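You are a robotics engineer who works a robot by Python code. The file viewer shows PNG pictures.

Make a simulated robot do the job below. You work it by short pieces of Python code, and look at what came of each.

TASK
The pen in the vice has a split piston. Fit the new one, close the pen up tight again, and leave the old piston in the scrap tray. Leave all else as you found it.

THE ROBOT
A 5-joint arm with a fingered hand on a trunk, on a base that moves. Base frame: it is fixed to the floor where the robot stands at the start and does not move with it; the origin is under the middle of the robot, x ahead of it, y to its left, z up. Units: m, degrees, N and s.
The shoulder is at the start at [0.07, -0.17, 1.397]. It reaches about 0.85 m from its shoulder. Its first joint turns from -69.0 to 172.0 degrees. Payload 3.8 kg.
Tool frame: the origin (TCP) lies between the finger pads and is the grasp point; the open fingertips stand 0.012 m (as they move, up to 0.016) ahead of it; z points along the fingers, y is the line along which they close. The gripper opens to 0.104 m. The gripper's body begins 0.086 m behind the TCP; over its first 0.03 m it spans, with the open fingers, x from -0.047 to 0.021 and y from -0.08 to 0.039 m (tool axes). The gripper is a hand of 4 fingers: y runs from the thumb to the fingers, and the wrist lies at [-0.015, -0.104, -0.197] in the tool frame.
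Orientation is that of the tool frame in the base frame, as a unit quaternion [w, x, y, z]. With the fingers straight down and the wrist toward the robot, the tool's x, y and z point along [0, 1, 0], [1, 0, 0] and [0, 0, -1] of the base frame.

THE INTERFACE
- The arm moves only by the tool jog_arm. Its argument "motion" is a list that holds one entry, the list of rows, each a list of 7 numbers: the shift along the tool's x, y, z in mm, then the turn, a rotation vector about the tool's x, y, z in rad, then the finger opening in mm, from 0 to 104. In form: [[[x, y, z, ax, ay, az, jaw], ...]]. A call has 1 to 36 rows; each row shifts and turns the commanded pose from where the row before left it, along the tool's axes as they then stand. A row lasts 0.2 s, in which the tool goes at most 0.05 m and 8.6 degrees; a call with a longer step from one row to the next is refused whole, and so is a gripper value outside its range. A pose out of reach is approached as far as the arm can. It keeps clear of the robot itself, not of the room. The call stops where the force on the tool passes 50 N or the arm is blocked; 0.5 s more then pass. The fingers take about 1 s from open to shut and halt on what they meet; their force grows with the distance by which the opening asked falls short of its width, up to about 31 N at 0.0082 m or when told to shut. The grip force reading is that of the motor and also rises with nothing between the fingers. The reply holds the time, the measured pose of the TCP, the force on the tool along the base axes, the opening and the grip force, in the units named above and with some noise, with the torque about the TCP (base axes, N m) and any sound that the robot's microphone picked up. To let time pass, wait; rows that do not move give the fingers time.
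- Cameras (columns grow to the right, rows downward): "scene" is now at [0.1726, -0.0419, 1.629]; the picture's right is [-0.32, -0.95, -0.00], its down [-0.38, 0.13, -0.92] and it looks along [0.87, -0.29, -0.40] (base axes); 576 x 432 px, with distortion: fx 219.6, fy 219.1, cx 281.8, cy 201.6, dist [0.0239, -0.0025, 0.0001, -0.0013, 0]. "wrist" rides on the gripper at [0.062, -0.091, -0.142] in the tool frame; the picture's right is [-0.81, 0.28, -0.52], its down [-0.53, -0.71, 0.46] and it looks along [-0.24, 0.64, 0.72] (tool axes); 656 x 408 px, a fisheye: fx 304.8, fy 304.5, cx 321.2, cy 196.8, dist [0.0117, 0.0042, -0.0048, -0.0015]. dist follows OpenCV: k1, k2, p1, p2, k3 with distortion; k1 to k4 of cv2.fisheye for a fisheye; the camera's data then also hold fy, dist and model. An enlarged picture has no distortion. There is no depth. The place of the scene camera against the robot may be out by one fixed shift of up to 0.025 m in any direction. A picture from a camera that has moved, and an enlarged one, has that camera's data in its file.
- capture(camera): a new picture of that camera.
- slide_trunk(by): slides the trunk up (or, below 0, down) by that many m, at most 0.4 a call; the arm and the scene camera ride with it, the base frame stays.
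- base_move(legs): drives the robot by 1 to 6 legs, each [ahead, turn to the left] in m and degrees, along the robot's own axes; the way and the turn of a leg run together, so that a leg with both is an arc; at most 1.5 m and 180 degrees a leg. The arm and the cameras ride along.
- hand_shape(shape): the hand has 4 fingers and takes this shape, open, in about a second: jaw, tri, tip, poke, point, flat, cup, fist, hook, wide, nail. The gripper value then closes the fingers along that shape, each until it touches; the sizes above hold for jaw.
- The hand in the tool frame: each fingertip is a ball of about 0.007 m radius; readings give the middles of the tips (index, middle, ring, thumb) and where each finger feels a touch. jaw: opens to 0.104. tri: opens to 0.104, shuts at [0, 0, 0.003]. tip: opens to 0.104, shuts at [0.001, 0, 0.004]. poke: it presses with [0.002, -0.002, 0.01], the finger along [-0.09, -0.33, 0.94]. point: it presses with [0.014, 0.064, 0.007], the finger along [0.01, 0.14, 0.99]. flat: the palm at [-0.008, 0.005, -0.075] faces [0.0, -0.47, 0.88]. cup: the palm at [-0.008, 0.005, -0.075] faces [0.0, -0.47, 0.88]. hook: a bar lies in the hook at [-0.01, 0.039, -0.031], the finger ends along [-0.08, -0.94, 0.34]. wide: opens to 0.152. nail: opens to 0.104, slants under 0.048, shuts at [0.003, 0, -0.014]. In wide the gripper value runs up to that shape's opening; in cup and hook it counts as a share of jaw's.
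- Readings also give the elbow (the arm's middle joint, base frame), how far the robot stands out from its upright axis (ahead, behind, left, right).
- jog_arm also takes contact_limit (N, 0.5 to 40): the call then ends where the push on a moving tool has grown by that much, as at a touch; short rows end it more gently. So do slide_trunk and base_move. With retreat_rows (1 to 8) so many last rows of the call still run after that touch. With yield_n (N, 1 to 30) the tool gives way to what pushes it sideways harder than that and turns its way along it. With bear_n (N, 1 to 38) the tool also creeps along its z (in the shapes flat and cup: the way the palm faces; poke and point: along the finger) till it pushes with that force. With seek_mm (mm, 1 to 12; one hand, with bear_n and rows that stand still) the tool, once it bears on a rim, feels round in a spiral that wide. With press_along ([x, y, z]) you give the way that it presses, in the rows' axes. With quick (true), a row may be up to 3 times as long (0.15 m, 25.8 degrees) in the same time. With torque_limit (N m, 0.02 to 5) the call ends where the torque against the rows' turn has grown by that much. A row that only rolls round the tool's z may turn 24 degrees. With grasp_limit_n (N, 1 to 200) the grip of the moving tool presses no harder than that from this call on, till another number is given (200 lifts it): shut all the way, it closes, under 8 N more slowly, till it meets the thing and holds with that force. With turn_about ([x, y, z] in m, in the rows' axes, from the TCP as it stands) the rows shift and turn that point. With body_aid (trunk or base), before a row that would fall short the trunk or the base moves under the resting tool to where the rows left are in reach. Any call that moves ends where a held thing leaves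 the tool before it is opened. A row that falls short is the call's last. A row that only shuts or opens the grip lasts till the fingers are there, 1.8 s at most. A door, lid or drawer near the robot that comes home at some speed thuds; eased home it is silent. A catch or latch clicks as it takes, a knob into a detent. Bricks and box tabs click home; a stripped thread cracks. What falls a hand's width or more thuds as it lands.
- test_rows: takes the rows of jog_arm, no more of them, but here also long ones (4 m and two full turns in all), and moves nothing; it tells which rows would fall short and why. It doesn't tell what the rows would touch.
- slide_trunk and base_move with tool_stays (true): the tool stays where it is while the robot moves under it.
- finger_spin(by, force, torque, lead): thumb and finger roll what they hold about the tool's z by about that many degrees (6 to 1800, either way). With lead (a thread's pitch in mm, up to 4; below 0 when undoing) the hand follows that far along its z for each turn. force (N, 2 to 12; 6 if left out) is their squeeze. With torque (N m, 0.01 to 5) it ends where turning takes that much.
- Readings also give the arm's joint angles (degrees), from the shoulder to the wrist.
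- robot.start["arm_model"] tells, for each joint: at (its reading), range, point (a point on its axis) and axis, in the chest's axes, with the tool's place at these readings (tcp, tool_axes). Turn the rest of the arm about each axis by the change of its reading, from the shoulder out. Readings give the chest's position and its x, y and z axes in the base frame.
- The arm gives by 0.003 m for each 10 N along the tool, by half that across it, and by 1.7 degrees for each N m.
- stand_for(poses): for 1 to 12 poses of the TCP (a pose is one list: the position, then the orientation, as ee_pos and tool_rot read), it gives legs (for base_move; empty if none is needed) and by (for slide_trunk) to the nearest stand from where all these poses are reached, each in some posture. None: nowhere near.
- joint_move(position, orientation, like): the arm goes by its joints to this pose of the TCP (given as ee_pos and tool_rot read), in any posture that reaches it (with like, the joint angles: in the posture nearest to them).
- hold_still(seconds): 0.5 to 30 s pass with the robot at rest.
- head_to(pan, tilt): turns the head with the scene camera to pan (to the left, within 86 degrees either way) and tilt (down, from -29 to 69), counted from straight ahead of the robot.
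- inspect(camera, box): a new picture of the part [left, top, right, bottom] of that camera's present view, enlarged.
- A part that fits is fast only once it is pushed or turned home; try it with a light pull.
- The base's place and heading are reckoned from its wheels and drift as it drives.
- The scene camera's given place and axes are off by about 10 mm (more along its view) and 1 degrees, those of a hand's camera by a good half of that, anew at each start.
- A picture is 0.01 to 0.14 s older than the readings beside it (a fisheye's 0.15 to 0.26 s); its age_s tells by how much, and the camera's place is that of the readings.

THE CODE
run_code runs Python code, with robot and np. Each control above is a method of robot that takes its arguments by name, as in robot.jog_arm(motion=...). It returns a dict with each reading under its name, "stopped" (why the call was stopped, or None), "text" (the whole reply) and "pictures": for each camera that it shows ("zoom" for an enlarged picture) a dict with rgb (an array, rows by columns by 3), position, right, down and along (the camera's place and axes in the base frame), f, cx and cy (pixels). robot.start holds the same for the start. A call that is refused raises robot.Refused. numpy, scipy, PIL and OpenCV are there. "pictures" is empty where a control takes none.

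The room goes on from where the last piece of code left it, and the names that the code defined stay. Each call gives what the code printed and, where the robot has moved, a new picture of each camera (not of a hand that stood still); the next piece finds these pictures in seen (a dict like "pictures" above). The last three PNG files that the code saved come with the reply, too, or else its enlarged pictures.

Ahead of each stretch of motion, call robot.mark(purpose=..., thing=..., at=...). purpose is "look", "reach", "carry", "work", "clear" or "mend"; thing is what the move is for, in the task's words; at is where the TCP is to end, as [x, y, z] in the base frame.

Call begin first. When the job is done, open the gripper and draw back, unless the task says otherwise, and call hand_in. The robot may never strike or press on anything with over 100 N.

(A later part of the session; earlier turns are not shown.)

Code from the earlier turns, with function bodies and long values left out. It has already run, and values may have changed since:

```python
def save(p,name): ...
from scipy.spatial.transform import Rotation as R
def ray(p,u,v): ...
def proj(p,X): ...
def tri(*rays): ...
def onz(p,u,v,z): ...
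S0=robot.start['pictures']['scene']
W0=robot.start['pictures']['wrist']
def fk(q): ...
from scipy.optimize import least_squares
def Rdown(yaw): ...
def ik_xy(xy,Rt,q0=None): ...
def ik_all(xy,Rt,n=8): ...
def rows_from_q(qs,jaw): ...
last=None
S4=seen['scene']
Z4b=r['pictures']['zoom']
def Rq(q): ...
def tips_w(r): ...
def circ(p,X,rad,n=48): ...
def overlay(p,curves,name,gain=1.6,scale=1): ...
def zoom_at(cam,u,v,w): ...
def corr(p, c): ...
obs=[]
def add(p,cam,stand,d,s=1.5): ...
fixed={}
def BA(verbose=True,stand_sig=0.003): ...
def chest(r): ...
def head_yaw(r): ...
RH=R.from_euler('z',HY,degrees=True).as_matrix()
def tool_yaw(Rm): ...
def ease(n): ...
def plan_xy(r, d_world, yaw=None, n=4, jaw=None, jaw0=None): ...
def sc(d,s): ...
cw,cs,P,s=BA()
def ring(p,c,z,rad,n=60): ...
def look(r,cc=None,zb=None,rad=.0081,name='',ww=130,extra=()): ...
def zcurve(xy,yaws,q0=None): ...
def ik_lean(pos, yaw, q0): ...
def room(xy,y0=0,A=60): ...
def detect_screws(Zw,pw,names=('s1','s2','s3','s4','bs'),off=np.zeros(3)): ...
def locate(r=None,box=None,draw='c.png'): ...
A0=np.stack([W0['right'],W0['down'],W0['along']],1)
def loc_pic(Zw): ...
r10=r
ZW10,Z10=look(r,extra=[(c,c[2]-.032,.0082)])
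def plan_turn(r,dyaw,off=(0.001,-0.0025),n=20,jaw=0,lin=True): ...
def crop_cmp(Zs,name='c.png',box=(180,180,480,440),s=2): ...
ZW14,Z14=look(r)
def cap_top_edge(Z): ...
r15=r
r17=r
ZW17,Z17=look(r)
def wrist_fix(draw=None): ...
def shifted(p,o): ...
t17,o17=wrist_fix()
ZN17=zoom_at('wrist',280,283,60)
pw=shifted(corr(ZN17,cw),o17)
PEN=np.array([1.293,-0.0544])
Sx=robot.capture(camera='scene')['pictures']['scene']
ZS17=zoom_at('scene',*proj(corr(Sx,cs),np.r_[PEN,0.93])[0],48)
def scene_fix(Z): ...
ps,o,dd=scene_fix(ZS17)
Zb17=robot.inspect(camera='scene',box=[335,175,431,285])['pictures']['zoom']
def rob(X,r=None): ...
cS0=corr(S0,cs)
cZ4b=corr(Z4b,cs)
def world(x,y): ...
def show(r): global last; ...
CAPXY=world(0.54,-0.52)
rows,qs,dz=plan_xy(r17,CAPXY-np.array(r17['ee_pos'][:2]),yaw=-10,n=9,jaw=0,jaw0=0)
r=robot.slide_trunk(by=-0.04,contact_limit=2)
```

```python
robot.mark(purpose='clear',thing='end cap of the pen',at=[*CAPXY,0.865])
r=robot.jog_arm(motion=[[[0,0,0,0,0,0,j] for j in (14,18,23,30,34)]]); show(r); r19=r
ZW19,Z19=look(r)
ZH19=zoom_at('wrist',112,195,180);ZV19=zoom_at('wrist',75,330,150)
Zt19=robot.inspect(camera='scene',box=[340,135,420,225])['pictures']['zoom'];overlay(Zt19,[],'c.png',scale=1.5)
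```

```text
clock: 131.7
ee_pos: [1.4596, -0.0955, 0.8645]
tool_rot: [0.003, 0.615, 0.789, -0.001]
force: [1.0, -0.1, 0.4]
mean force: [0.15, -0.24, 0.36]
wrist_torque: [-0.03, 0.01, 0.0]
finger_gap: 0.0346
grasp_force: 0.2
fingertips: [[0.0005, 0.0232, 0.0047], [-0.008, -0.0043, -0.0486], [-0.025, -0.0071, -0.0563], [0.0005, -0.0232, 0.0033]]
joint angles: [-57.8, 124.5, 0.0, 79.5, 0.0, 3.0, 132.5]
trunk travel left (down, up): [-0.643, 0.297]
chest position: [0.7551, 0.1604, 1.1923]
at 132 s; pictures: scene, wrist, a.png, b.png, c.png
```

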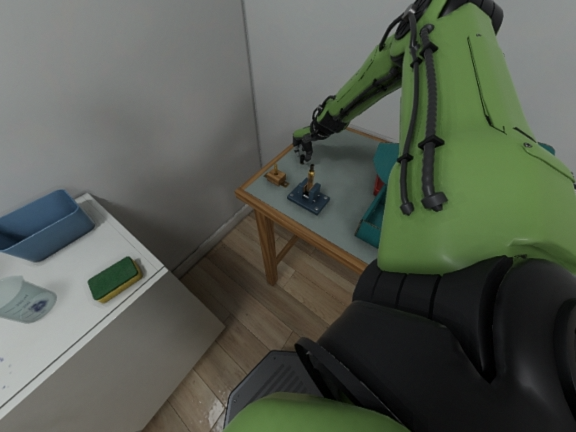

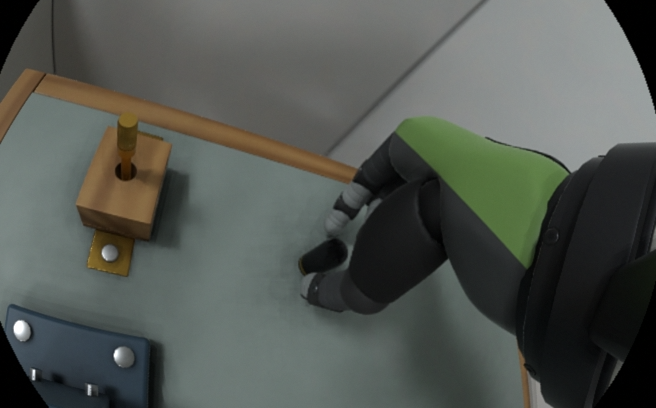

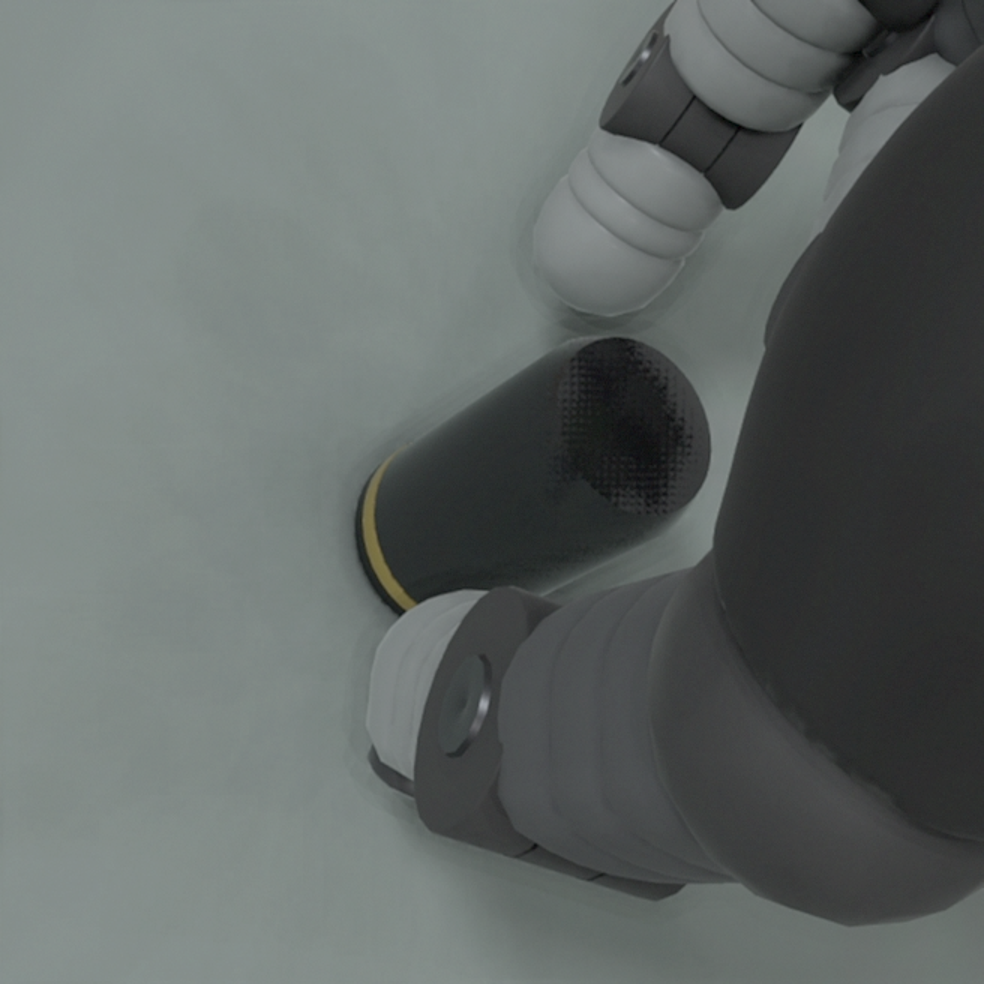

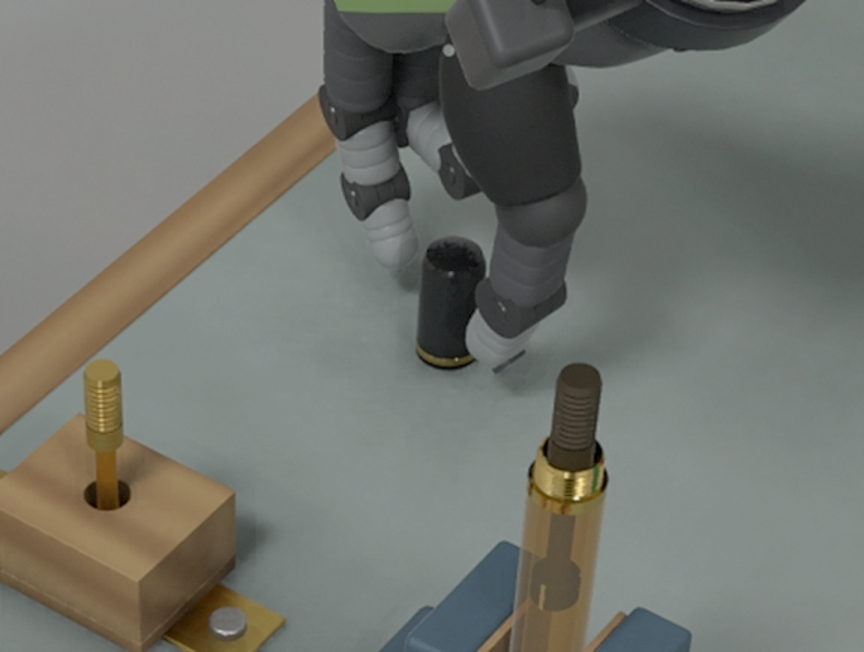

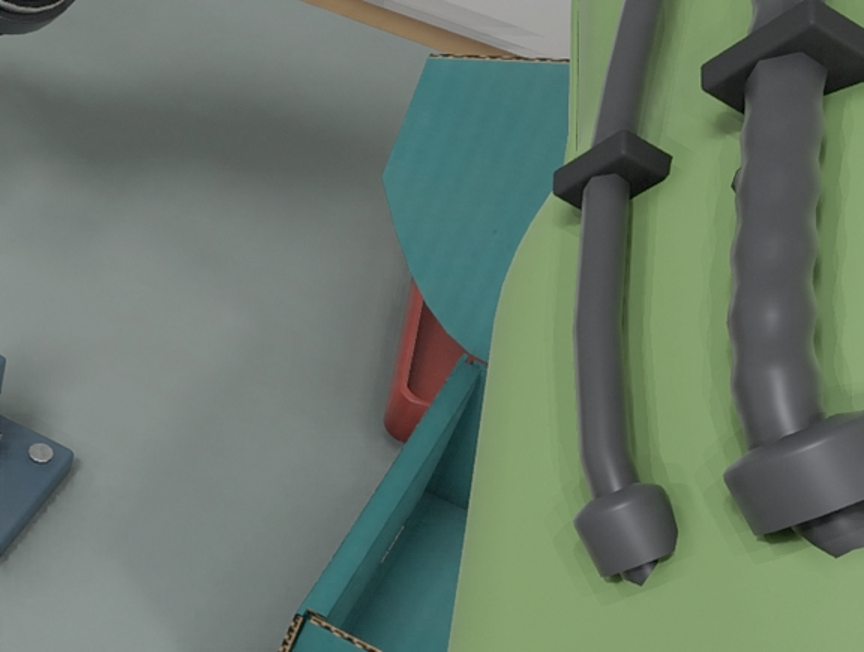

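```python
ZH19=robot.inspect(camera='wrist',box=[80,100,200,280])['pictures']['zoom'];pw=corr(ZH19,cw)
print(ZH19['rgb'].shape,{k:proj(pw,P[k])[0] for k in('ptop','hole','bs')},detect_screws(ZH19,pw))
overlay(ZH19,[proj(pw,P[k]) for k in('ptop','hole','bs')],'a.png',scale=1.5)
pv=corr(ZV19,cw);print({k:proj(pv,P[k])[0] for k in('s1','s4')},detect_screws(ZV19,pv))
overlay(ZV19,[proj(pv,P[k]) for k in('s1','s4','bs')],'b.png')
# cap top from wrist picture
pw=corr(ZW19,cw);X=onz(pw,634/1.5,426/1.5,0.8433+0.0325);print('cap',X,Rq(r19['tool_rot']).T@(X-r19['ee_pos']))
overlay(ZW19,[ring(pw,X,X[2],.0073),ring(pw,X,0.8433,.0081)],'c.png',scale=1.5)
```

```text
(656, 656, 3) {'ptop': array([304.809,  89.587]), 'hole': array([314.7688, 263.1738]), 'bs': array([236.4104, 540.6749])} {'bs': array([240.0324, 542.9437])}
{'s1': array([153.4717, 181.5222]), 's4': array([439.8885, 162.6228])} {'s1': array([164.6248, 178.6488]), 's4': array([441.5839, 160.0391])}
cap [ 1.4576 -0.096   0.8758] [-0.     -0.002  -0.0113]
at 132 s; pictures: a.png, b.png, c.png
```

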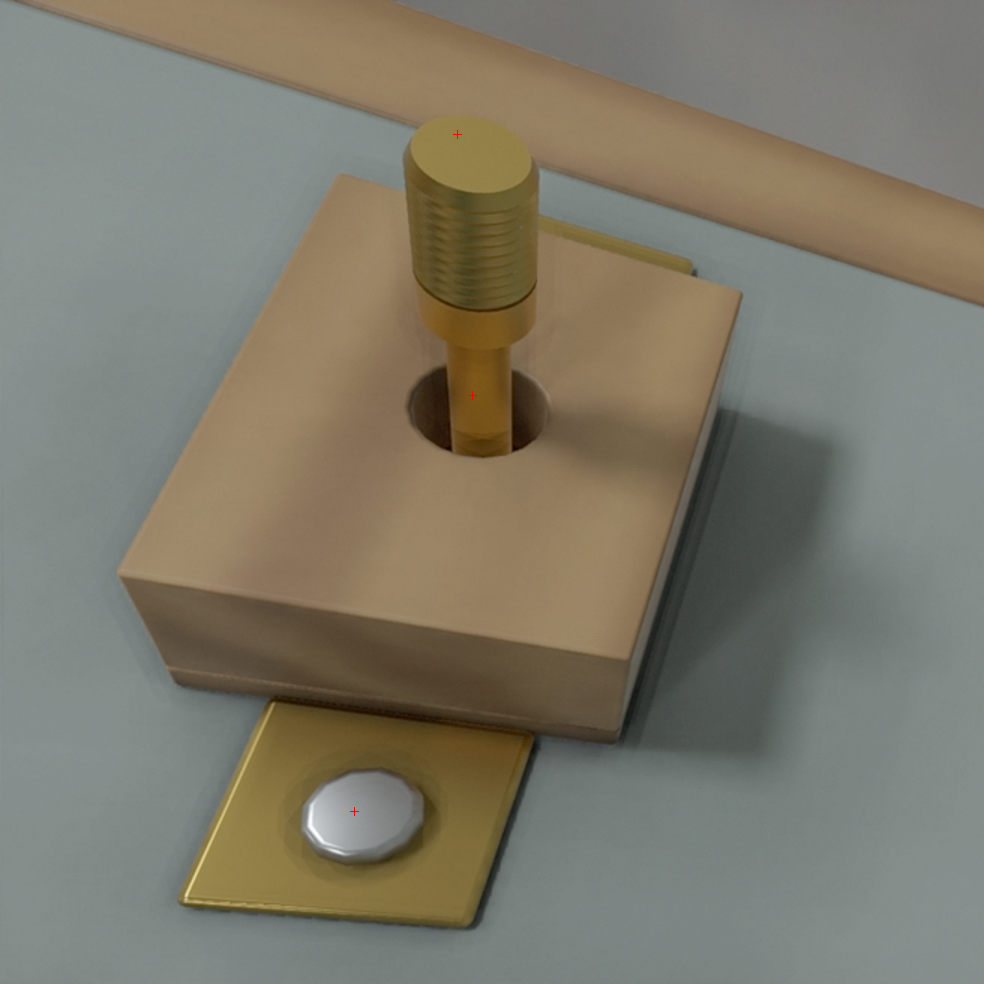

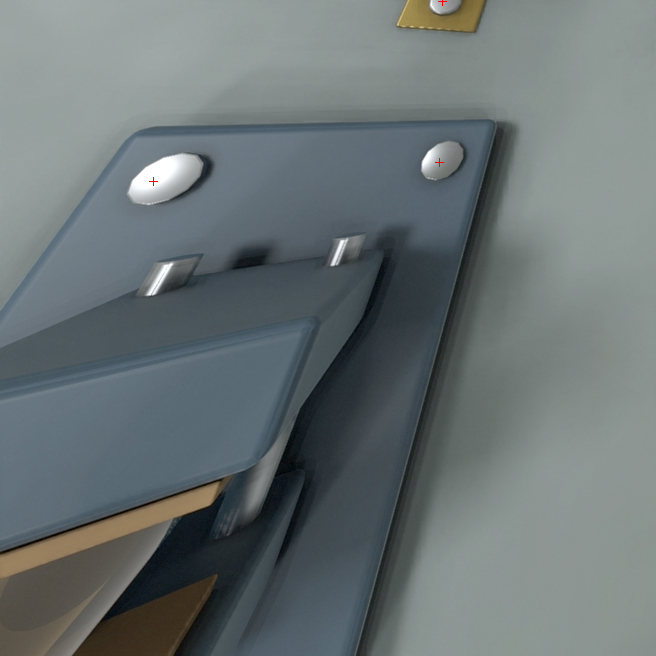

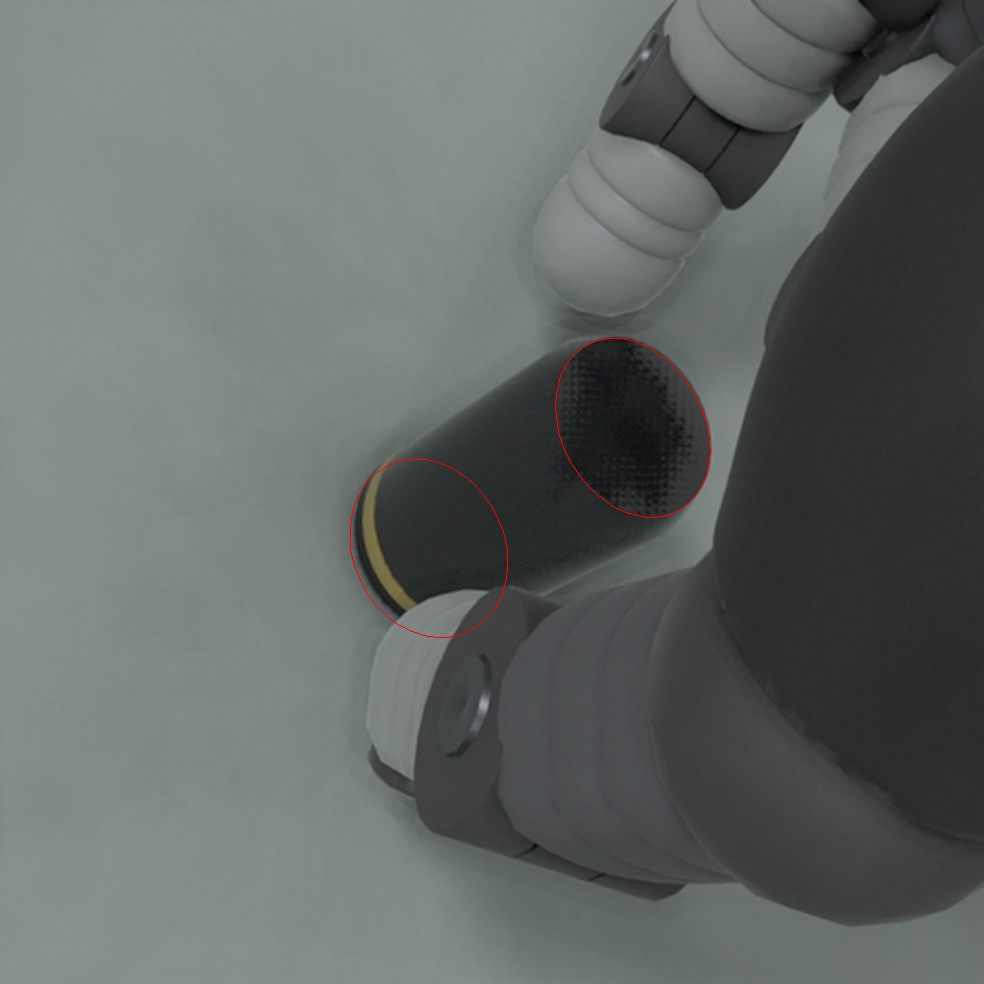

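```python
def add_det(Z,cam,names=('s1','s2','s3','s4','bs'),s=1.0):
    d=detect_screws(Z,corr(Z,cw if cam=='w' else cs),names);add(Z,cam,4,d,s);return list(d)
add(ZH19,'w',4,sc(dict(ptop=(471,153),hole=(479,410),bs=(364,814)),1.5),2)
add(ZV19,'w',4,dict(s1=(165,178.6,3),s4=(441.6,160,2)))
add(ZN17,'w',4,sc(dict(otop=(713,318),s1=(91,133),neck=(553,413,4)),1.5),3)
add(ZW17,'w',4,sc(dict(otop=(338,578),ptop=(563,114),hole=(445,210),bs=(286,405)),1.5),1.5)
add(ZS17,'s',4,sc(dict(otop=(594,298),ptop=(84,165),hole=(87,273),bs=(222,412),s1=(313,613),s2=(663,836),s3=(797,659),neck=(589,358,2)),2),1.2)
add(Z19,'s',4,sc(dict(otop=(581,376),ptop=(102,371),hole=(107,494),bs=(227,621)),1.5),1.2)
def BA2():
    names=sorted({o[3] for o in obs}-set(fixed))
    keys=sorted({(o[1],)+tuple(np.round(o[0]['position'],4)) for o in obs})
    X0=[tri(*[ray(o[0],o[4],o[5]) for o in obs if o[3]==n])[0] if n not in P else P[n] for n in names]
    nk=len(keys)
    def unpack(x): return x[:6],x[6:12],x[12:12+4*nk].reshape(-1,4),dict(zip(names,x[12+4*nk:].reshape(-1,3)))
    def res(x):
        cw,cs,D,Pn=unpack(x);out=[];cache={}
        for p,cam,st,n,u,v,s in obs:
            if id(p) not in cache: cache[id(p)]=corr(p,cw if cam=='w' else cs)
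            q=cache[id(p)]
            d=D[keys.index((cam,)+tuple(np.round(p['position'],4)))]
            if n in fixed: X=fixed[n]+d[:3]*0.0; s=s+ (4 if cam=='w' else 1)
            else: X=Pn[n]-d[:3]+d[3]*np.cross([0,0,1],Pn[n]-q['position'])
            out+=list((proj(q,X)[0]-[u,v])/s)
        out+=list(cw[:3]/.004)+list(cw[3:]/np.radians(.4))+list(cs[:3]/.018)+list(cs[3:]/np.radians(.8))
        for k,d in zip(keys,D):
            far=(k[0]=='w' and k[1]<1.1) or (k[0]=='s' and k[1]<.8)
            out+=list(d/[.003,.003,.001,.005]) if far else list(d/[.0012,.0012,.0009,.002])
        zs=[Pn[k][2] for k in('s1','s2','s3','s4')];out+=list((zs-np.mean(zs))/.0002)
        out+=list((Pn['ptop'][:2]-Pn['hole'][:2])/.001)
        mid=np.mean([Pn[k][:2] for k in('s1','s2','s3','s4')],0)
        out+=list((Pn['ctop'][:2]-Pn['neck'][:2])/.0002)+list((Pn['otop'][:2]-Pn['neck'][:2])/.0004)
        return np.array(out)
    s=least_squares(res,np.r_[cw,cs,np.zeros(4*nk),np.ravel(X0)],x_scale=.001,max_nfev=15)
    a,b,D,Pn=unpack(s.x);sd=np.sqrt(np.diag(np.linalg.inv(s.jac.T@s.jac)))
    print('cost',s.cost,len(s.fun));print('cw',a[:3]*1000,np.degrees(a[3:]),'cs',b[:3]*1000,np.degrees(b[3:]))
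    for i,n in enumerate(names): print(n,Pn[n],sd[12+4*nk+3*i:15+4*nk+3*i]*1000)
    print('mid of screws',np.mean([Pn[k] for k in('s1','s2','s3','s4')],0))
    return a,b,Pn
cw2,cs2,P2=BA2()
```

```text
cost 10.113070560599551 212
cw [-0.7999 -0.0986 -2.0416] [ 0.1267 -0.0557  0.2467] cs [2.8096 9.4128 9.0504] [-0.0915 -1.0477  0.0811]
bs [ 1.3763 -0.007   0.8434] [1.6819 0.9929 2.1683]
ctop [ 1.2926 -0.0542  0.9847] [1.5307 0.8547 2.1561]
hole [1.4063 0.0145 0.8666] [1.7743 1.0197 2.1601]
neck [ 1.2926 -0.0542  0.9576] [1.5272 0.8539 2.2091]
otop [ 1.2926 -0.0542  0.9784] [1.5178 0.8423 2.0177]
ptop [1.4061 0.0144 0.9062] [1.7374 0.99   2.0383]
s1 [ 1.3138 -0.0072  0.8555] [1.5611 0.9806 2.0646]
s2 [ 1.2419 -0.0583  0.8555] [1.4758 1.0676 2.0777]
s3 [ 1.2719 -0.1006  0.8555] [1.5183 1.0628 2.0778]
s4 [ 1.344  -0.0495  0.8555] [1.5981 1.0417 2.0775]
mid of screws [ 1.2929 -0.0539  0.8555]
at 132 s; pictures: none, as the robot has not moved
```

```python
cw,cs,P=cw2,cs2,P2
PEN=np.array([1.2927,-0.0541])
def Rw(yaw): return RH@Rdown(yaw)
def tcp_for(xy,yaw,off=(0.0005,-0.001)): return np.array(xy)-(Rw(yaw)@np.r_[off,0])[:2]
pw=corr(ZW19,cw);X=onz(pw,634/1.5,426/1.5,0.8745);CAP_T=Rq(r19['tool_rot']).T@(X-r19['ee_pos']);print('cap',X,CAP_T)
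robot.mark(purpose='clear',thing='end cap of the pen',at=[*CAPXY,1.10])
r=robot.slide_trunk(by=0.235); print(r['ee_pos'],r['stopped'])
tgt=tcp_for(PEN,10)
rows,qs,dz=plan_xy(r,tgt-np.array(r['ee_pos'][:2]),yaw=10,n=9,jaw=26);print(dz)
robot.mark(purpose='reach',thing='old piston',at=[*tgt,0.973])
r=robot.jog_arm(motion=[rows]); show(r); r20=r
t20,o20=wrist_fix();print(t20,o20,tgt)
```

```text
cap [ 1.4586 -0.0966  0.8745] [-0.0009 -0.0012 -0.01  ]
[1.4599, -0.095, 1.0991] None
-0.08302339397001562
clock: 137.4
ee_pos: [1.2926, -0.0552, 1.0173]
tool_rot: [0.002, 0.469, 0.883, -0.004]
force: [1.2, 0.1, 0.1]
wrist_torque: [0.01, 0.02, 0.0]
finger_gap: 0.0271
grasp_force: 0.1
fingertips: [[0.0001, 0.0197, 0.0045], [-0.008, -0.0043, -0.0486], [-0.025, -0.0071, -0.0563], [0.0002, -0.0204, 0.0026]]
joint angles: [-52.6, 101.4, 0.0, 107.3, 0.0, -11.6, 93.2]
trunk travel left (down, up): [-0.878, 0.062]
chest position: [0.7558, 0.1607, 1.4259]
[ 1.2909 -0.0548  1.0175] [ 0.0003 -0.0002  0.0009] [ 1.2938 -0.054 ]
at 137 s; pictures: scene, wrist, 241_zoom.png
```

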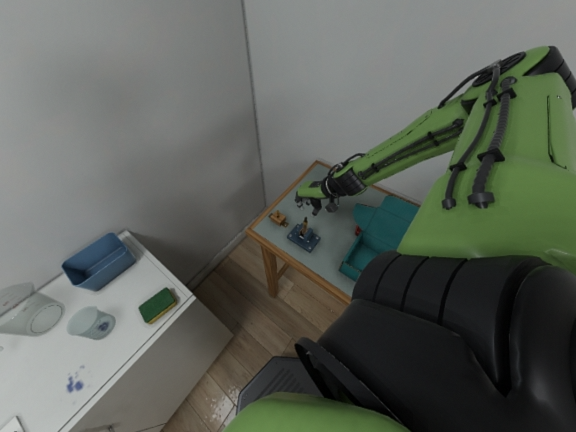

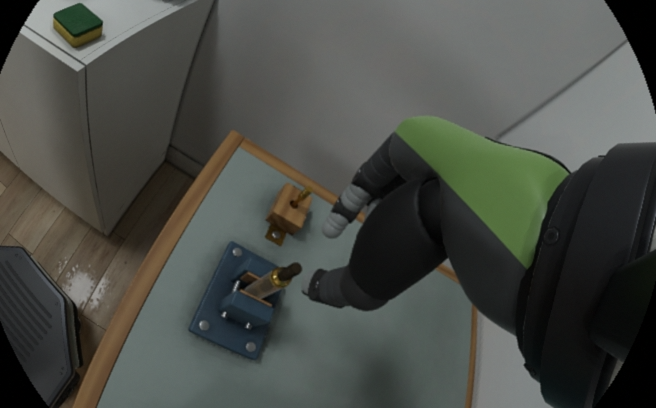

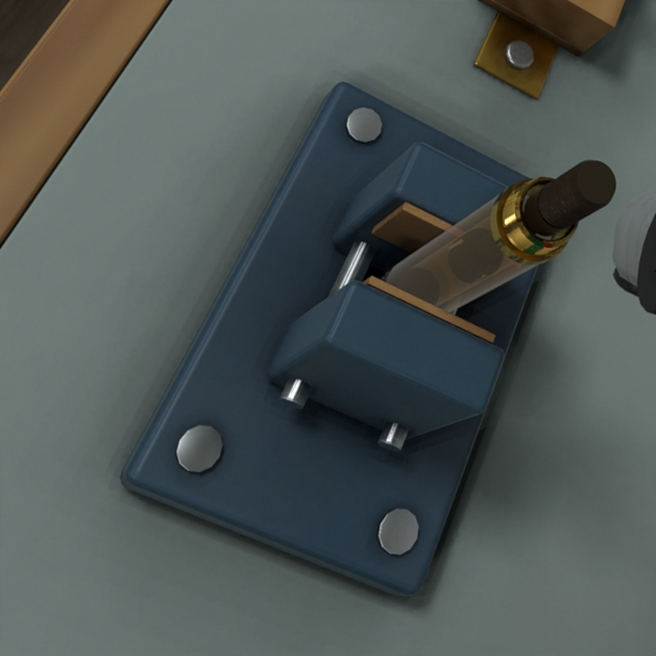

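```python
A0n=np.linalg.svd(A0);A0o=A0n[0]@A0n[2]
R0t=Rq(np.array([0,.70711,.70711,0]))
CAMR=R0t.T@A0o; CAMP=R0t.T@(W0['position']-np.array(robot.start['ee_pos']))
def in_tool(Z):
    q=dict(Z);q['position']=CAMP.copy();q['right'],q['down'],q['along']=CAMR.T;return corr(q,cw)
def pt_tool(Z,u,v,zt,s=1.5):
    return onz(in_tool(Z),(u+.5)/s-.5,(v+.5)/s-.5,zt)
print('r10',pt_tool(ZW10,602,398,0.9745-0.9847),' touch mid (0.0015,-0.0026), tips mid (0,-0.0027)')
print('r14',pt_tool(ZW14,623,398,0.9776-0.9873),' touch mid (0.001,-0.0004), tips mid (0.0004,-0.0008)')
for rr in (r10,r15,r19,r20):
    Rm=chest(rr)[1]@fk(rr['joint angles'])[1];Rt=Rq(rr['tool_rot'])
    print('z axis model',Rm[:,2],'read',Rt[:,2])
Zk=zoom_at('wrist',288,273,50);pk=in_tool(Zk)
ctr=Rq(r20['tool_rot']).T@(P['otop']-t20);print('knob top in tool by screws',ctr)
overlay(Zk,[ring(pk,ctr,ctr[2],.0034),ring(pk,ctr,ctr[2]+.0208,.0064)],'a.png')
```

```text
r10 [ 0.001   0.0001 -0.0102]  touch mid (0.0015,-0.0026), tips mid (0,-0.0027)
r14 [-0.0011  0.0015 -0.0097]  touch mid (0.001,-0.0004), tips mid (0.0004,-0.0008)
z axis model [ 0.0001  0.0002 -1.    ] read [ 0.  0. -1.]
z axis model [ 0.0014 -0.0008 -1.    ] read [ 0.0019 -0.0008 -1.    ]
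z axis model [-0.0002 -0.0055 -1.    ] read [ 0.0035 -0.0053 -1.    ]
z axis model [-0.0012 -0.0095 -1.    ] read [-0.0002 -0.0089 -1.    ]
knob top in tool by screws [-0.0002  0.002   0.0392]
at 137 s; pictures: a.png
```

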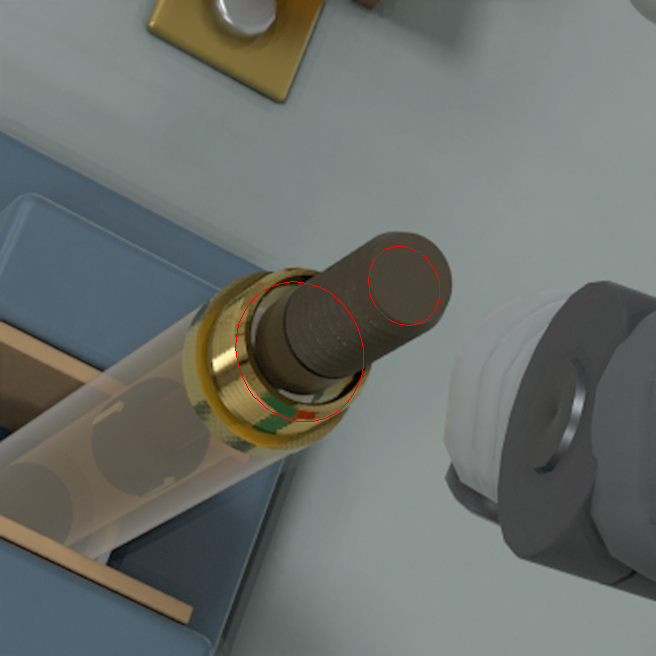

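```python
add(ZW10,'w',4,sc(dict(ctop=(602,398),bs=(213,174),),1.5),1.5)
add(ZW14,'w',4,sc(dict(ctop2=(623,398),bs=(396,314),s1=(72,371),hole=(567,105,3)),1.5),1.5)
touches=[(ZW10,'ctop',(0.0008,-0.0023)),(ZW14,'ctop',(0.0007,-0.0007))]
P['ctop2']=P['ctop']+[0,0,.0026]
def BA3():
    names=sorted({o[3] for o in obs}-set(fixed))
    key=lambda cam,p:(cam,)+tuple(np.round(p['position'],4))
    keys=sorted({key(o[1],o[0]) for o in obs});nk=len(keys)
    X0=[P[n] for n in names]
    def unpack(x): return x[:6],x[6:12],x[12:12+4*nk].reshape(-1,4),dict(zip(names,x[12+4*nk:].reshape(-1,3)))
    def res(x):
        cw,cs,D,Pn=unpack(x);out=[];cache={}
        for p,cam,st,n,u,v,s in obs:
            if id(p) not in cache: cache[id(p)]=corr(p,cw if cam=='w' else cs)
            q=cache[id(p)];d=D[keys.index(key(cam,p))]
            if n in fixed: X=fixed[n]; s=s+(4 if cam=='w' else 1)
            else: X=Pn[n]-d[:3]+d[3]*np.cross([0,0,1],Pn[n]-q['position'])
            out+=list((proj(q,X)[0]-[u,v])/s)
        out+=list(cw[:3]/.004)+list(cw[3:]/np.radians(.4))+list(cs[:3]/.018)+list(cs[3:]/np.radians(.8))
        for k,d in zip(keys,D):
            far=(k[0]=='w' and k[1]<1.1) or (k[0]=='s' and k[1]<.8)
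            out+=list(d/[.003,.003,.001,.005]) if far else list(d/[.0012,.0012,.0009,.002])
        zs=[Pn[k][2] for k in('s1','s2','s3','s4')];out+=list((zs-np.mean(zs))/.0002)
        out+=list((Pn['ptop'][:2]-Pn['hole'][:2])/.001)
        out+=list((Pn['ctop'][:2]-Pn['neck'][:2])/.0002)+list((Pn['otop'][:2]-Pn['neck'][:2])/.0004)+list((Pn['ctop2']-Pn['ctop']-[0,0,.0026])/.0003)
        for p,n,t in touches:
            A=np.stack([p['right'],p['down'],p['along']],1);Rt=A@CAMR.T;d=D[keys.index(key('w',p))]
            X=Pn[n]-d[:3]+d[3]*np.cross([0,0,1],Pn[n]-p['position'])
            out+=list(((Rt.T@(X-p['position'])+CAMP)[:2]-t)/.0005)
        return np.array(out)
    s=least_squares(res,np.r_[cw,cs,np.zeros(4*nk),np.ravel(X0)],x_scale=.001,max_nfev=15)
    a,b,D,Pn=unpack(s.x)
    print('cost',s.cost,len(s.fun),s.fun[-4:]);print('cw',a[:3]*1000,np.degrees(a[3:]),'cs',b[:3]*1000,np.degrees(b[3:]))
    for i,n in enumerate(names): print(n,Pn[n])
    return a,b,Pn
cw,cs,P=BA3()
t20,o20=wrist_fix();print(t20,o20)
```

```text
cost 14.210788681822654 239 [ 1.291   1.0087 -0.9014 -0.4729]
cw [-0.6197  0.1149 -3.317 ] [ 0.1046 -0.055   0.2624] cs [3.2259 8.9685 7.9767] [-0.1333 -1.0629  0.0763]
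bs [ 1.3751 -0.007   0.8443]
ctop [ 1.2912 -0.0542  0.9862]
ctop2 [ 1.2914 -0.0543  0.9889]
hole [1.4052 0.0145 0.8675]
neck [ 1.2913 -0.0542  0.9589]
otop [ 1.2913 -0.0542  0.9796]
ptop [1.405  0.0144 0.9072]
s1 [ 1.3127 -0.0072  0.8566]
s2 [ 1.2408 -0.0582  0.8566]
s3 [ 1.2708 -0.1005  0.8566]
s4 [ 1.3428 -0.0495  0.8566]
[ 1.2907 -0.0541  1.0174] [0.0001 0.0004 0.0007]
at 137 s; pictures: 245_zoom.png
```

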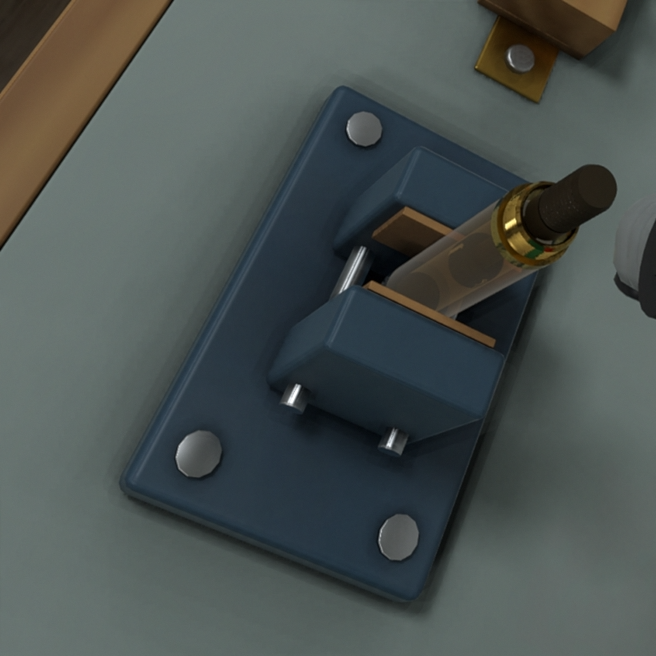

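```python
PEN=P['neck'][:2].copy()
def plan_xy(r,d_world,yaw=None,n=4,jaw=None,jaw0=None):
    qm=np.array(r['joint angles'],float);p0,R0,_=fk(qm);y0=tool_yaw(R0)
    if yaw is None: yaw=y0
    d=(RH.T@np.array([d_world[0],d_world[1],0]))[:2]
    tilt=R.from_matrix(Rdown(y0).T@R0).as_rotvec()
    qs=[qm];e=ease(n)
    for t in e[1:]:
        q,z,err=ik_xy(p0[:2]+d*t,Rdown(y0+(yaw-y0)*t)@R.from_rotvec(tilt*(1-t)).as_matrix(),qs[-1]);assert err<2e-3,('unreachable',t,err);qs.append(q)
    j0=r['finger_gap']*1000 if jaw0 is None else jaw0
    js=[min(104,j0+(jaw-j0)*t) for t in e[1:]]
    return rows_from_q(qs,js),qs,fk(qs[-1])[0][2]-p0[2]
tgt=tcp_for(PEN,10,(0.0003,-0.0007))
rows,qs,dz=plan_xy(r20,tgt-t20[:2],yaw=10,n=2,jaw=22,jaw0=26);print(np.array(rows),dz)
r=robot.jog_arm(motion=[rows])
r=robot.slide_trunk(by=0.9745-(t20[2]+dz),contact_limit=3); show(r); r21=r
t21,o21=wrist_fix();print(t21,o21,tgt)
ZW21,Z21=look(r)
print('knob top in tool',Rq(r21['tool_rot']).T@(P['otop']-t21))
```

```text
[[-0.3306  0.5689 -0.4736 -0.0031  0.0037 -0.0004 24.    ]
 [-0.3291  0.5702 -0.4792 -0.0031  0.0037 -0.0004 22.    ]] 0.0009511389898245737
clock: 141.6
ee_pos: [1.2936, -0.056, 0.9731]
tool_rot: [0.001, 0.47, 0.883, 0.002]
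force: [0.1, -0.8, 0.3]
wrist_torque: [0.01, 0.0, -0.01]
finger_gap: 0.0214
grasp_force: 0.2
fingertips: [[0.0005, 0.0183, 0.0042], [-0.0102, -0.0036, -0.0471], [-0.0251, -0.0073, -0.0546], [-0.0004, -0.0193, 0.0028]]
joint angles: [-52.1, 100.8, 0.0, 107.0, 0.0, -11.0, 93.1]
trunk travel left (down, up): [-0.835, 0.105]
chest position: [0.7562, 0.1602, 1.3832]
[ 1.2923 -0.0549  0.9755] [-0.0007 -0.0005  0.002 ] [ 1.292 -0.054]
knob top in tool [ 0.0012 -0.0004 -0.0041]
at 142 s; pictures: scene, wrist, a.png, b.png
```

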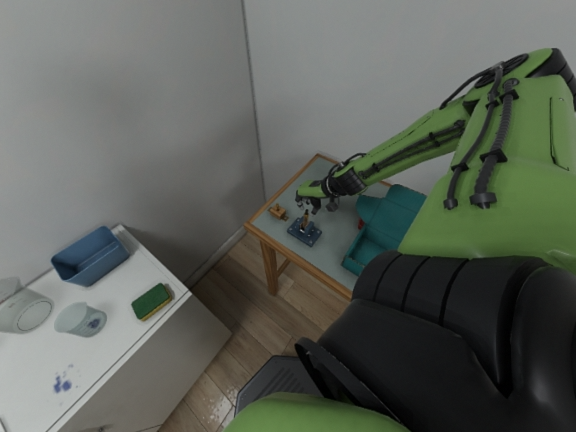

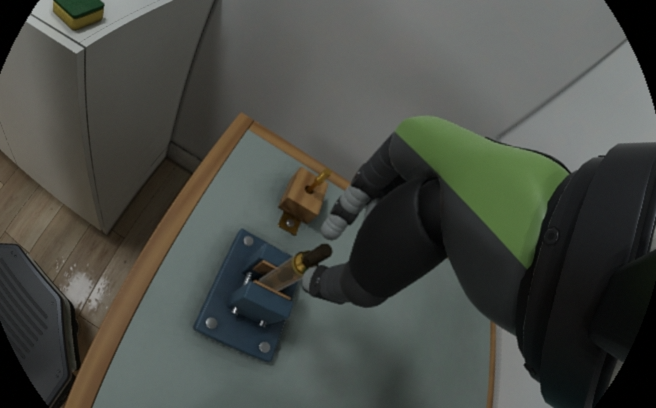

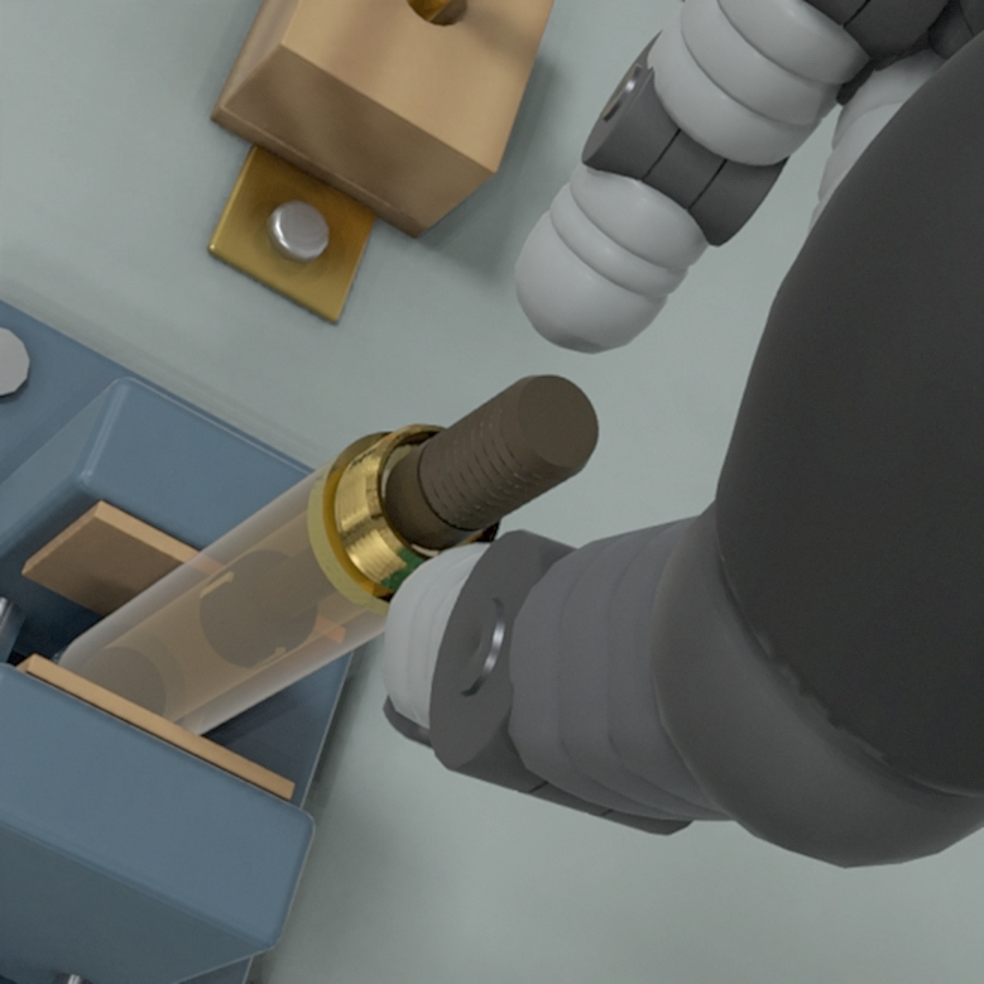

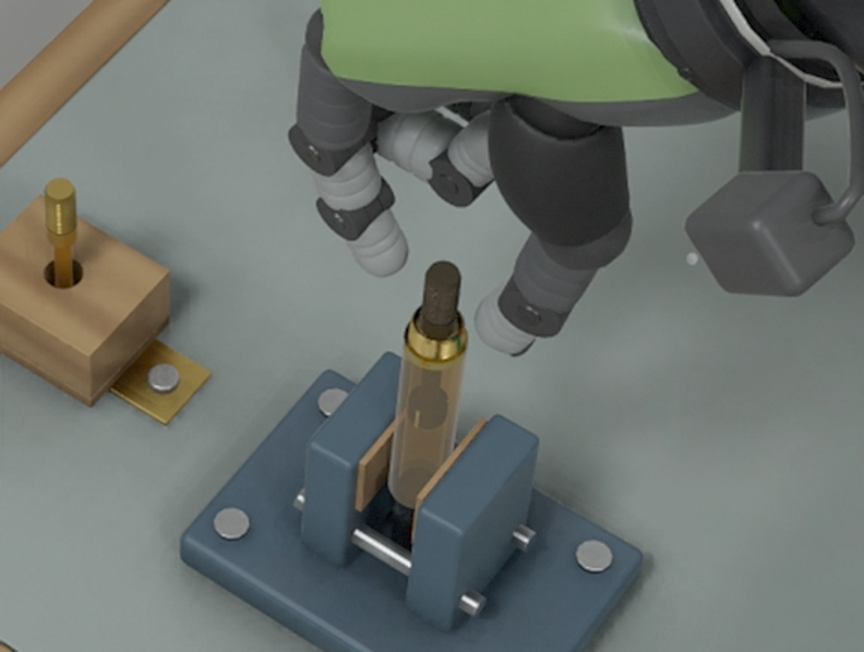

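```python
r=robot.jog_arm(motion=[[[0,0,0,0,0,0,0],[0,0,0,0,0,0,0],[0,0,0,0,0,0,0]]],grasp_limit_n=12); show(r); r22=r
ZW22=zoom_at('wrist',318,256,130);overlay(ZW22,[],'c.png')
robot.mark(purpose='work',thing='old piston',at=[*tgt,1.035])
r=robot.slide_trunk(by=0.06,contact_limit=10); show(r); r23=r
ZW23,Z23=look(r,ww=150)
```

```text
clock: 143.5
ee_pos: [1.2944, -0.0551, 0.9739]
tool_rot: [0.001, 0.47, 0.883, 0.002]
force: [-1.0, -1.4, -0.5]
mean force: [-0.5, -0.56, 0.13]
wrist_torque: [0.02, 0.02, 0.01]
finger_gap: 0.0022
grasp_force: 11.9
fingertips: [[0.0009, 0.0079, 0.0034], [-0.0088, -0.002, -0.0549], [-0.0248, -0.0077, -0.0628], [0.0, -0.0102, 0.0034]]
touch: [[0.0013, 0.0022, 0.0039], -, -, [0.001, -0.0047, 0.0028]]
joint angles: [-52.1, 100.8, 0.0, 107.0, 0.0, -11.0, 93.0]
trunk travel left (down, up): [-0.835, 0.105]
chest position: [0.7564, 0.1598, 1.3833]
clock: 147.8
ee_pos: [1.2925, -0.0549, 1.034]
tool_rot: [0.001, 0.47, 0.883, 0.002]
force: [-0.6, 0.0, 0.1]
wrist_torque: [-0.03, -0.02, 0.0]
finger_gap: 0.0017
grasp_force: 6.6
fingertips: [[0.0009, 0.0079, 0.0034], [-0.008, -0.002, -0.0589], [-0.0248, -0.0043, -0.0659], [0.0011, -0.0104, 0.0025]]
touch: [[0.002, 0.0039, 0.0038], -, -, [0.0027, -0.0048, 0.003]]
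joint angles: [-52.0, 101.0, 0.0, 107.1, 0.0, -11.1, 93.2]
trunk travel left (down, up): [-0.895, 0.045]
chest position: [0.7564, 0.16, 1.4407]
heard: pop
at 148 s; pictures: scene, wrist, c.png, a.png, b.png
```

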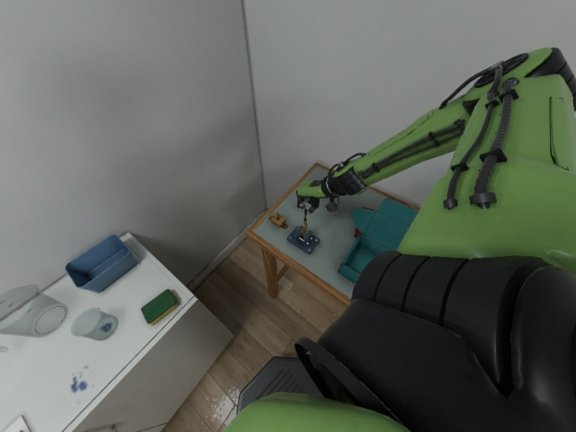

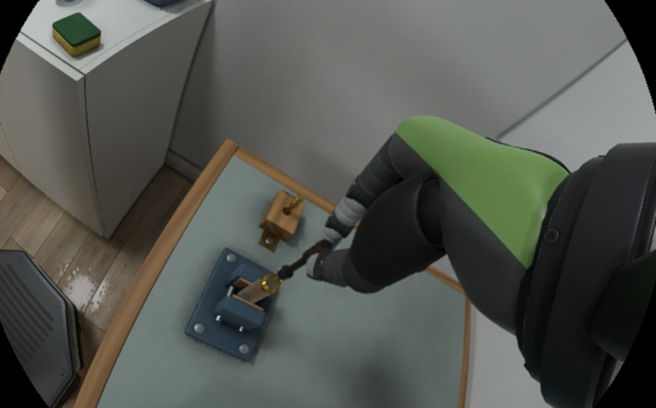

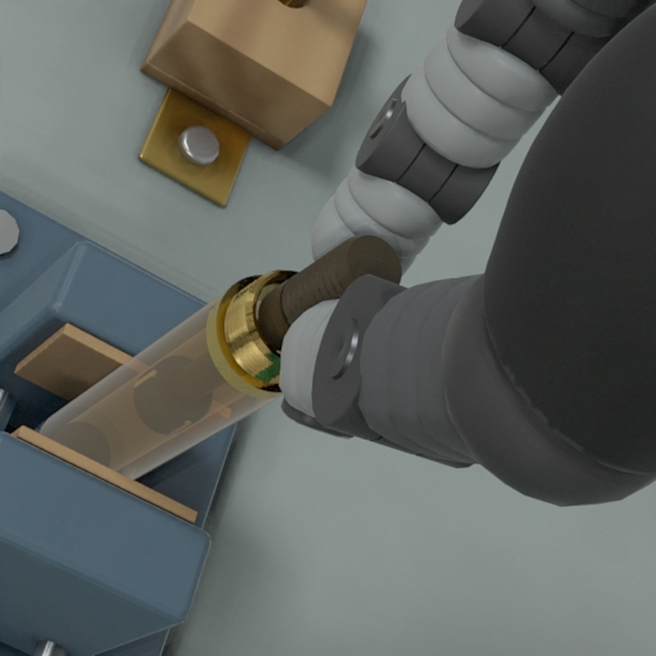

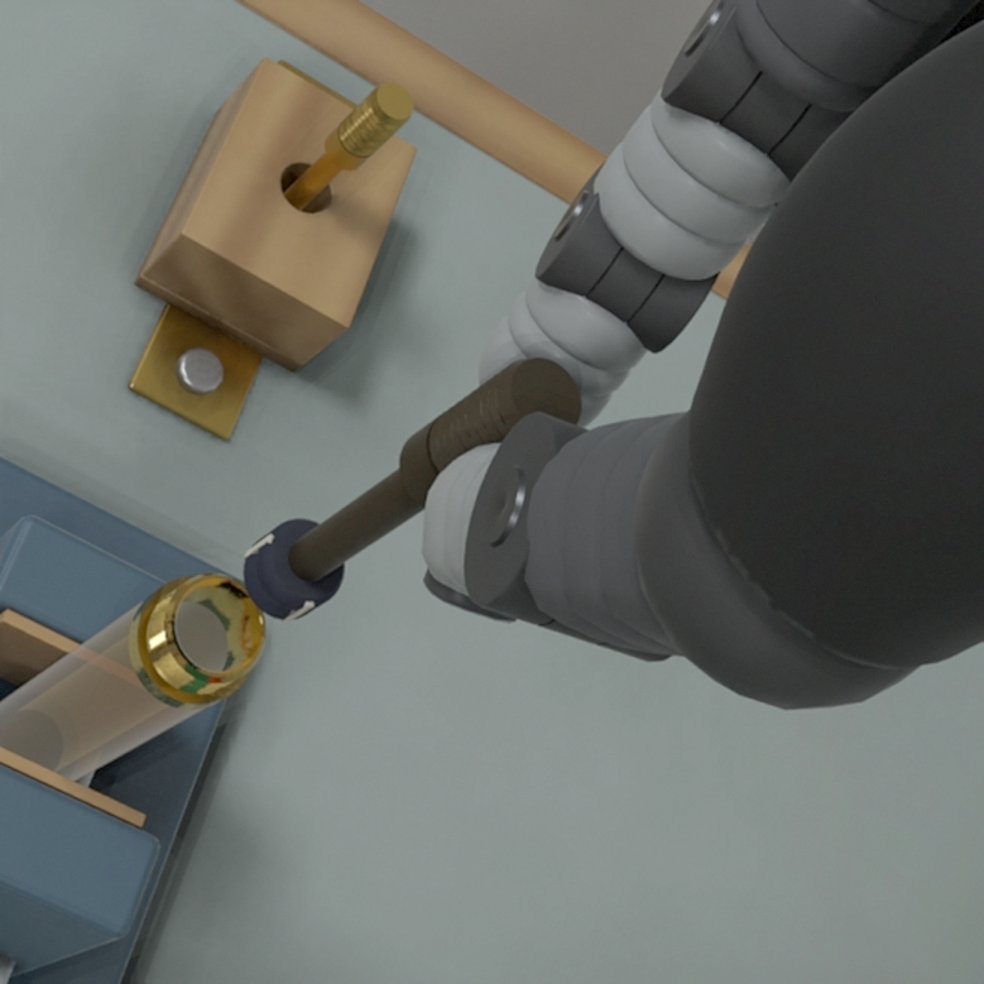

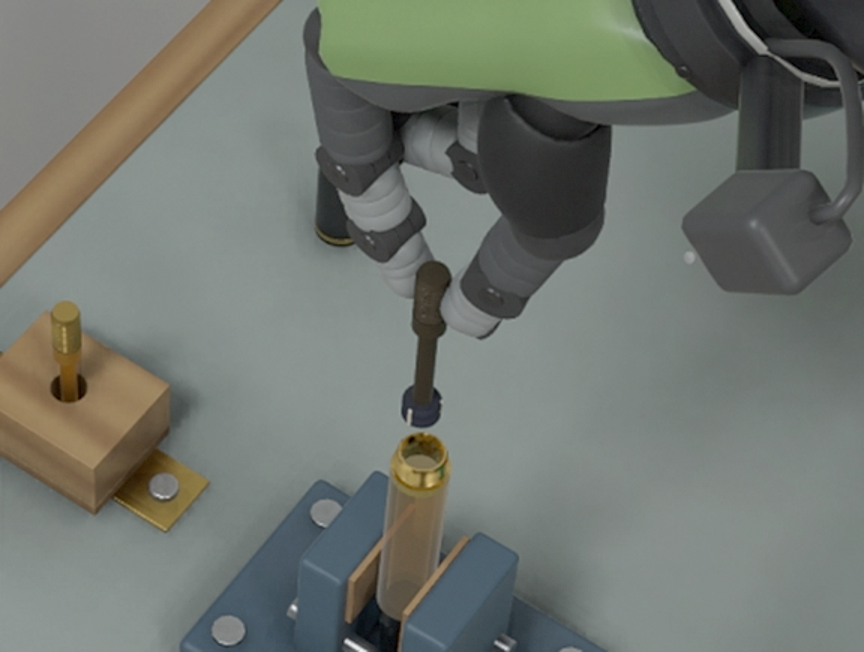

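```python
t23,o23=wrist_fix();pw23=shifted(corr(ZW23,cw),o23)
Sx=robot.capture(camera='scene')['pictures']['scene']
ZS23=zoom_at('scene',*proj(corr(Sx,cs),np.r_[PEN,0.93])[0],48);ps23,os_,dd=scene_fix(ZS23);ps=shifted(corr(Z23,cs),os_)
u=lambda a,b,s=1.5:((a+.5)/s-.5,(b+.5)/s-.5)
Rt=Rq(r23['tool_rot'])
for n,a,b in (('head mid',(294,568),(422,406)),('knob top',(546,393),(433,274)),('neck',(216,625),(422,453))):
    X,e=tri(ray(pw23,*u(*a)),ray(ps,*u(*b)));print(n,X,'tool',Rt.T@(X-t23),e)
def rob(X): return RH.T@(np.array(X)-np.array([0.7548,0.1598,0]))
c19=corr(Zt19,cs);c17=corr(Zb17,cs);c4=corr(Z4b,cs)
for n,a,b in (('flap corner',u(430,56),u(371,219,2)),('flap tip',u(383,177),u(338,298,2)),('hinge',u(470,357),u(420,440,2)),('box corner',u(305,614),u(266,683,2)),('tray rim corner',u(403,392),u(371,447,2))):
    X,e=tri(ray(c19,*a),ray(c17,*b));print(n,rob(X),e)
for z in (0.865,0.875):
    print(z,'tray rim',rob(onz(c19,*u(399,385),z)),rob(onz(c19,*u(418,290),z)),rob(onz(c19,*u(430,405),z)),'far',rob(onz(c4,255,139,z)),rob(onz(c4,290,145,z)))
print('tray foot',rob(onz(c19,*u(386,430),0.843)))
```

```text
head mid [ 1.2939 -0.0534  0.9788] tool [0.0015 0.0017 0.0544] [0.0001611661232411144, 0.00016116612324095915]
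knob top [ 1.2942 -0.0524  1.0366] tool [ 0.0022  0.0027 -0.0034] [0.0003041724443352602, 0.00030417244433519354]
neck [ 1.2917 -0.0541  0.959 ] tool [ 0.0021 -0.0005  0.0742] [3.682095013619583e-05, 3.682095013667157e-05]
flap corner [ 0.3112 -0.5513  1.0289] [0.0002830377277896575, 0.00028303772778957305]
flap tip [ 0.3096 -0.5459  0.9806] [0.0001348077228343173, 0.00013480772283458805]
hinge [ 0.2554 -0.5531  0.9231] [0.0008658447445595461, 0.0008658447445595817]
box corner [ 0.2289 -0.4143  0.9167] [0.00030402174647537573, 0.0003040217464752997]
tray rim corner [ 0.2768 -0.5652  0.8785] [0.0003438873602171758, 0.0003438873602171516]
0.865 tray rim [ 0.2849 -0.5813  0.865 ] [ 0.312  -0.6371  0.865 ] [ 0.2698 -0.581   0.865 ] far [ 0.3406 -0.7023  0.865 ] [ 0.3087 -0.7245  0.865 ]
0.875 tray rim [ 0.2816 -0.5709  0.875 ] [ 0.3082 -0.6256  0.875 ] [ 0.2668 -0.5706  0.875 ] far [ 0.3371 -0.6941  0.875 ] [ 0.3056 -0.7161  0.875 ]
tray foot [ 0.2808 -0.5774  0.843 ]
at 148 s; pictures: 262_zoom.png, 264_zoom.png
```

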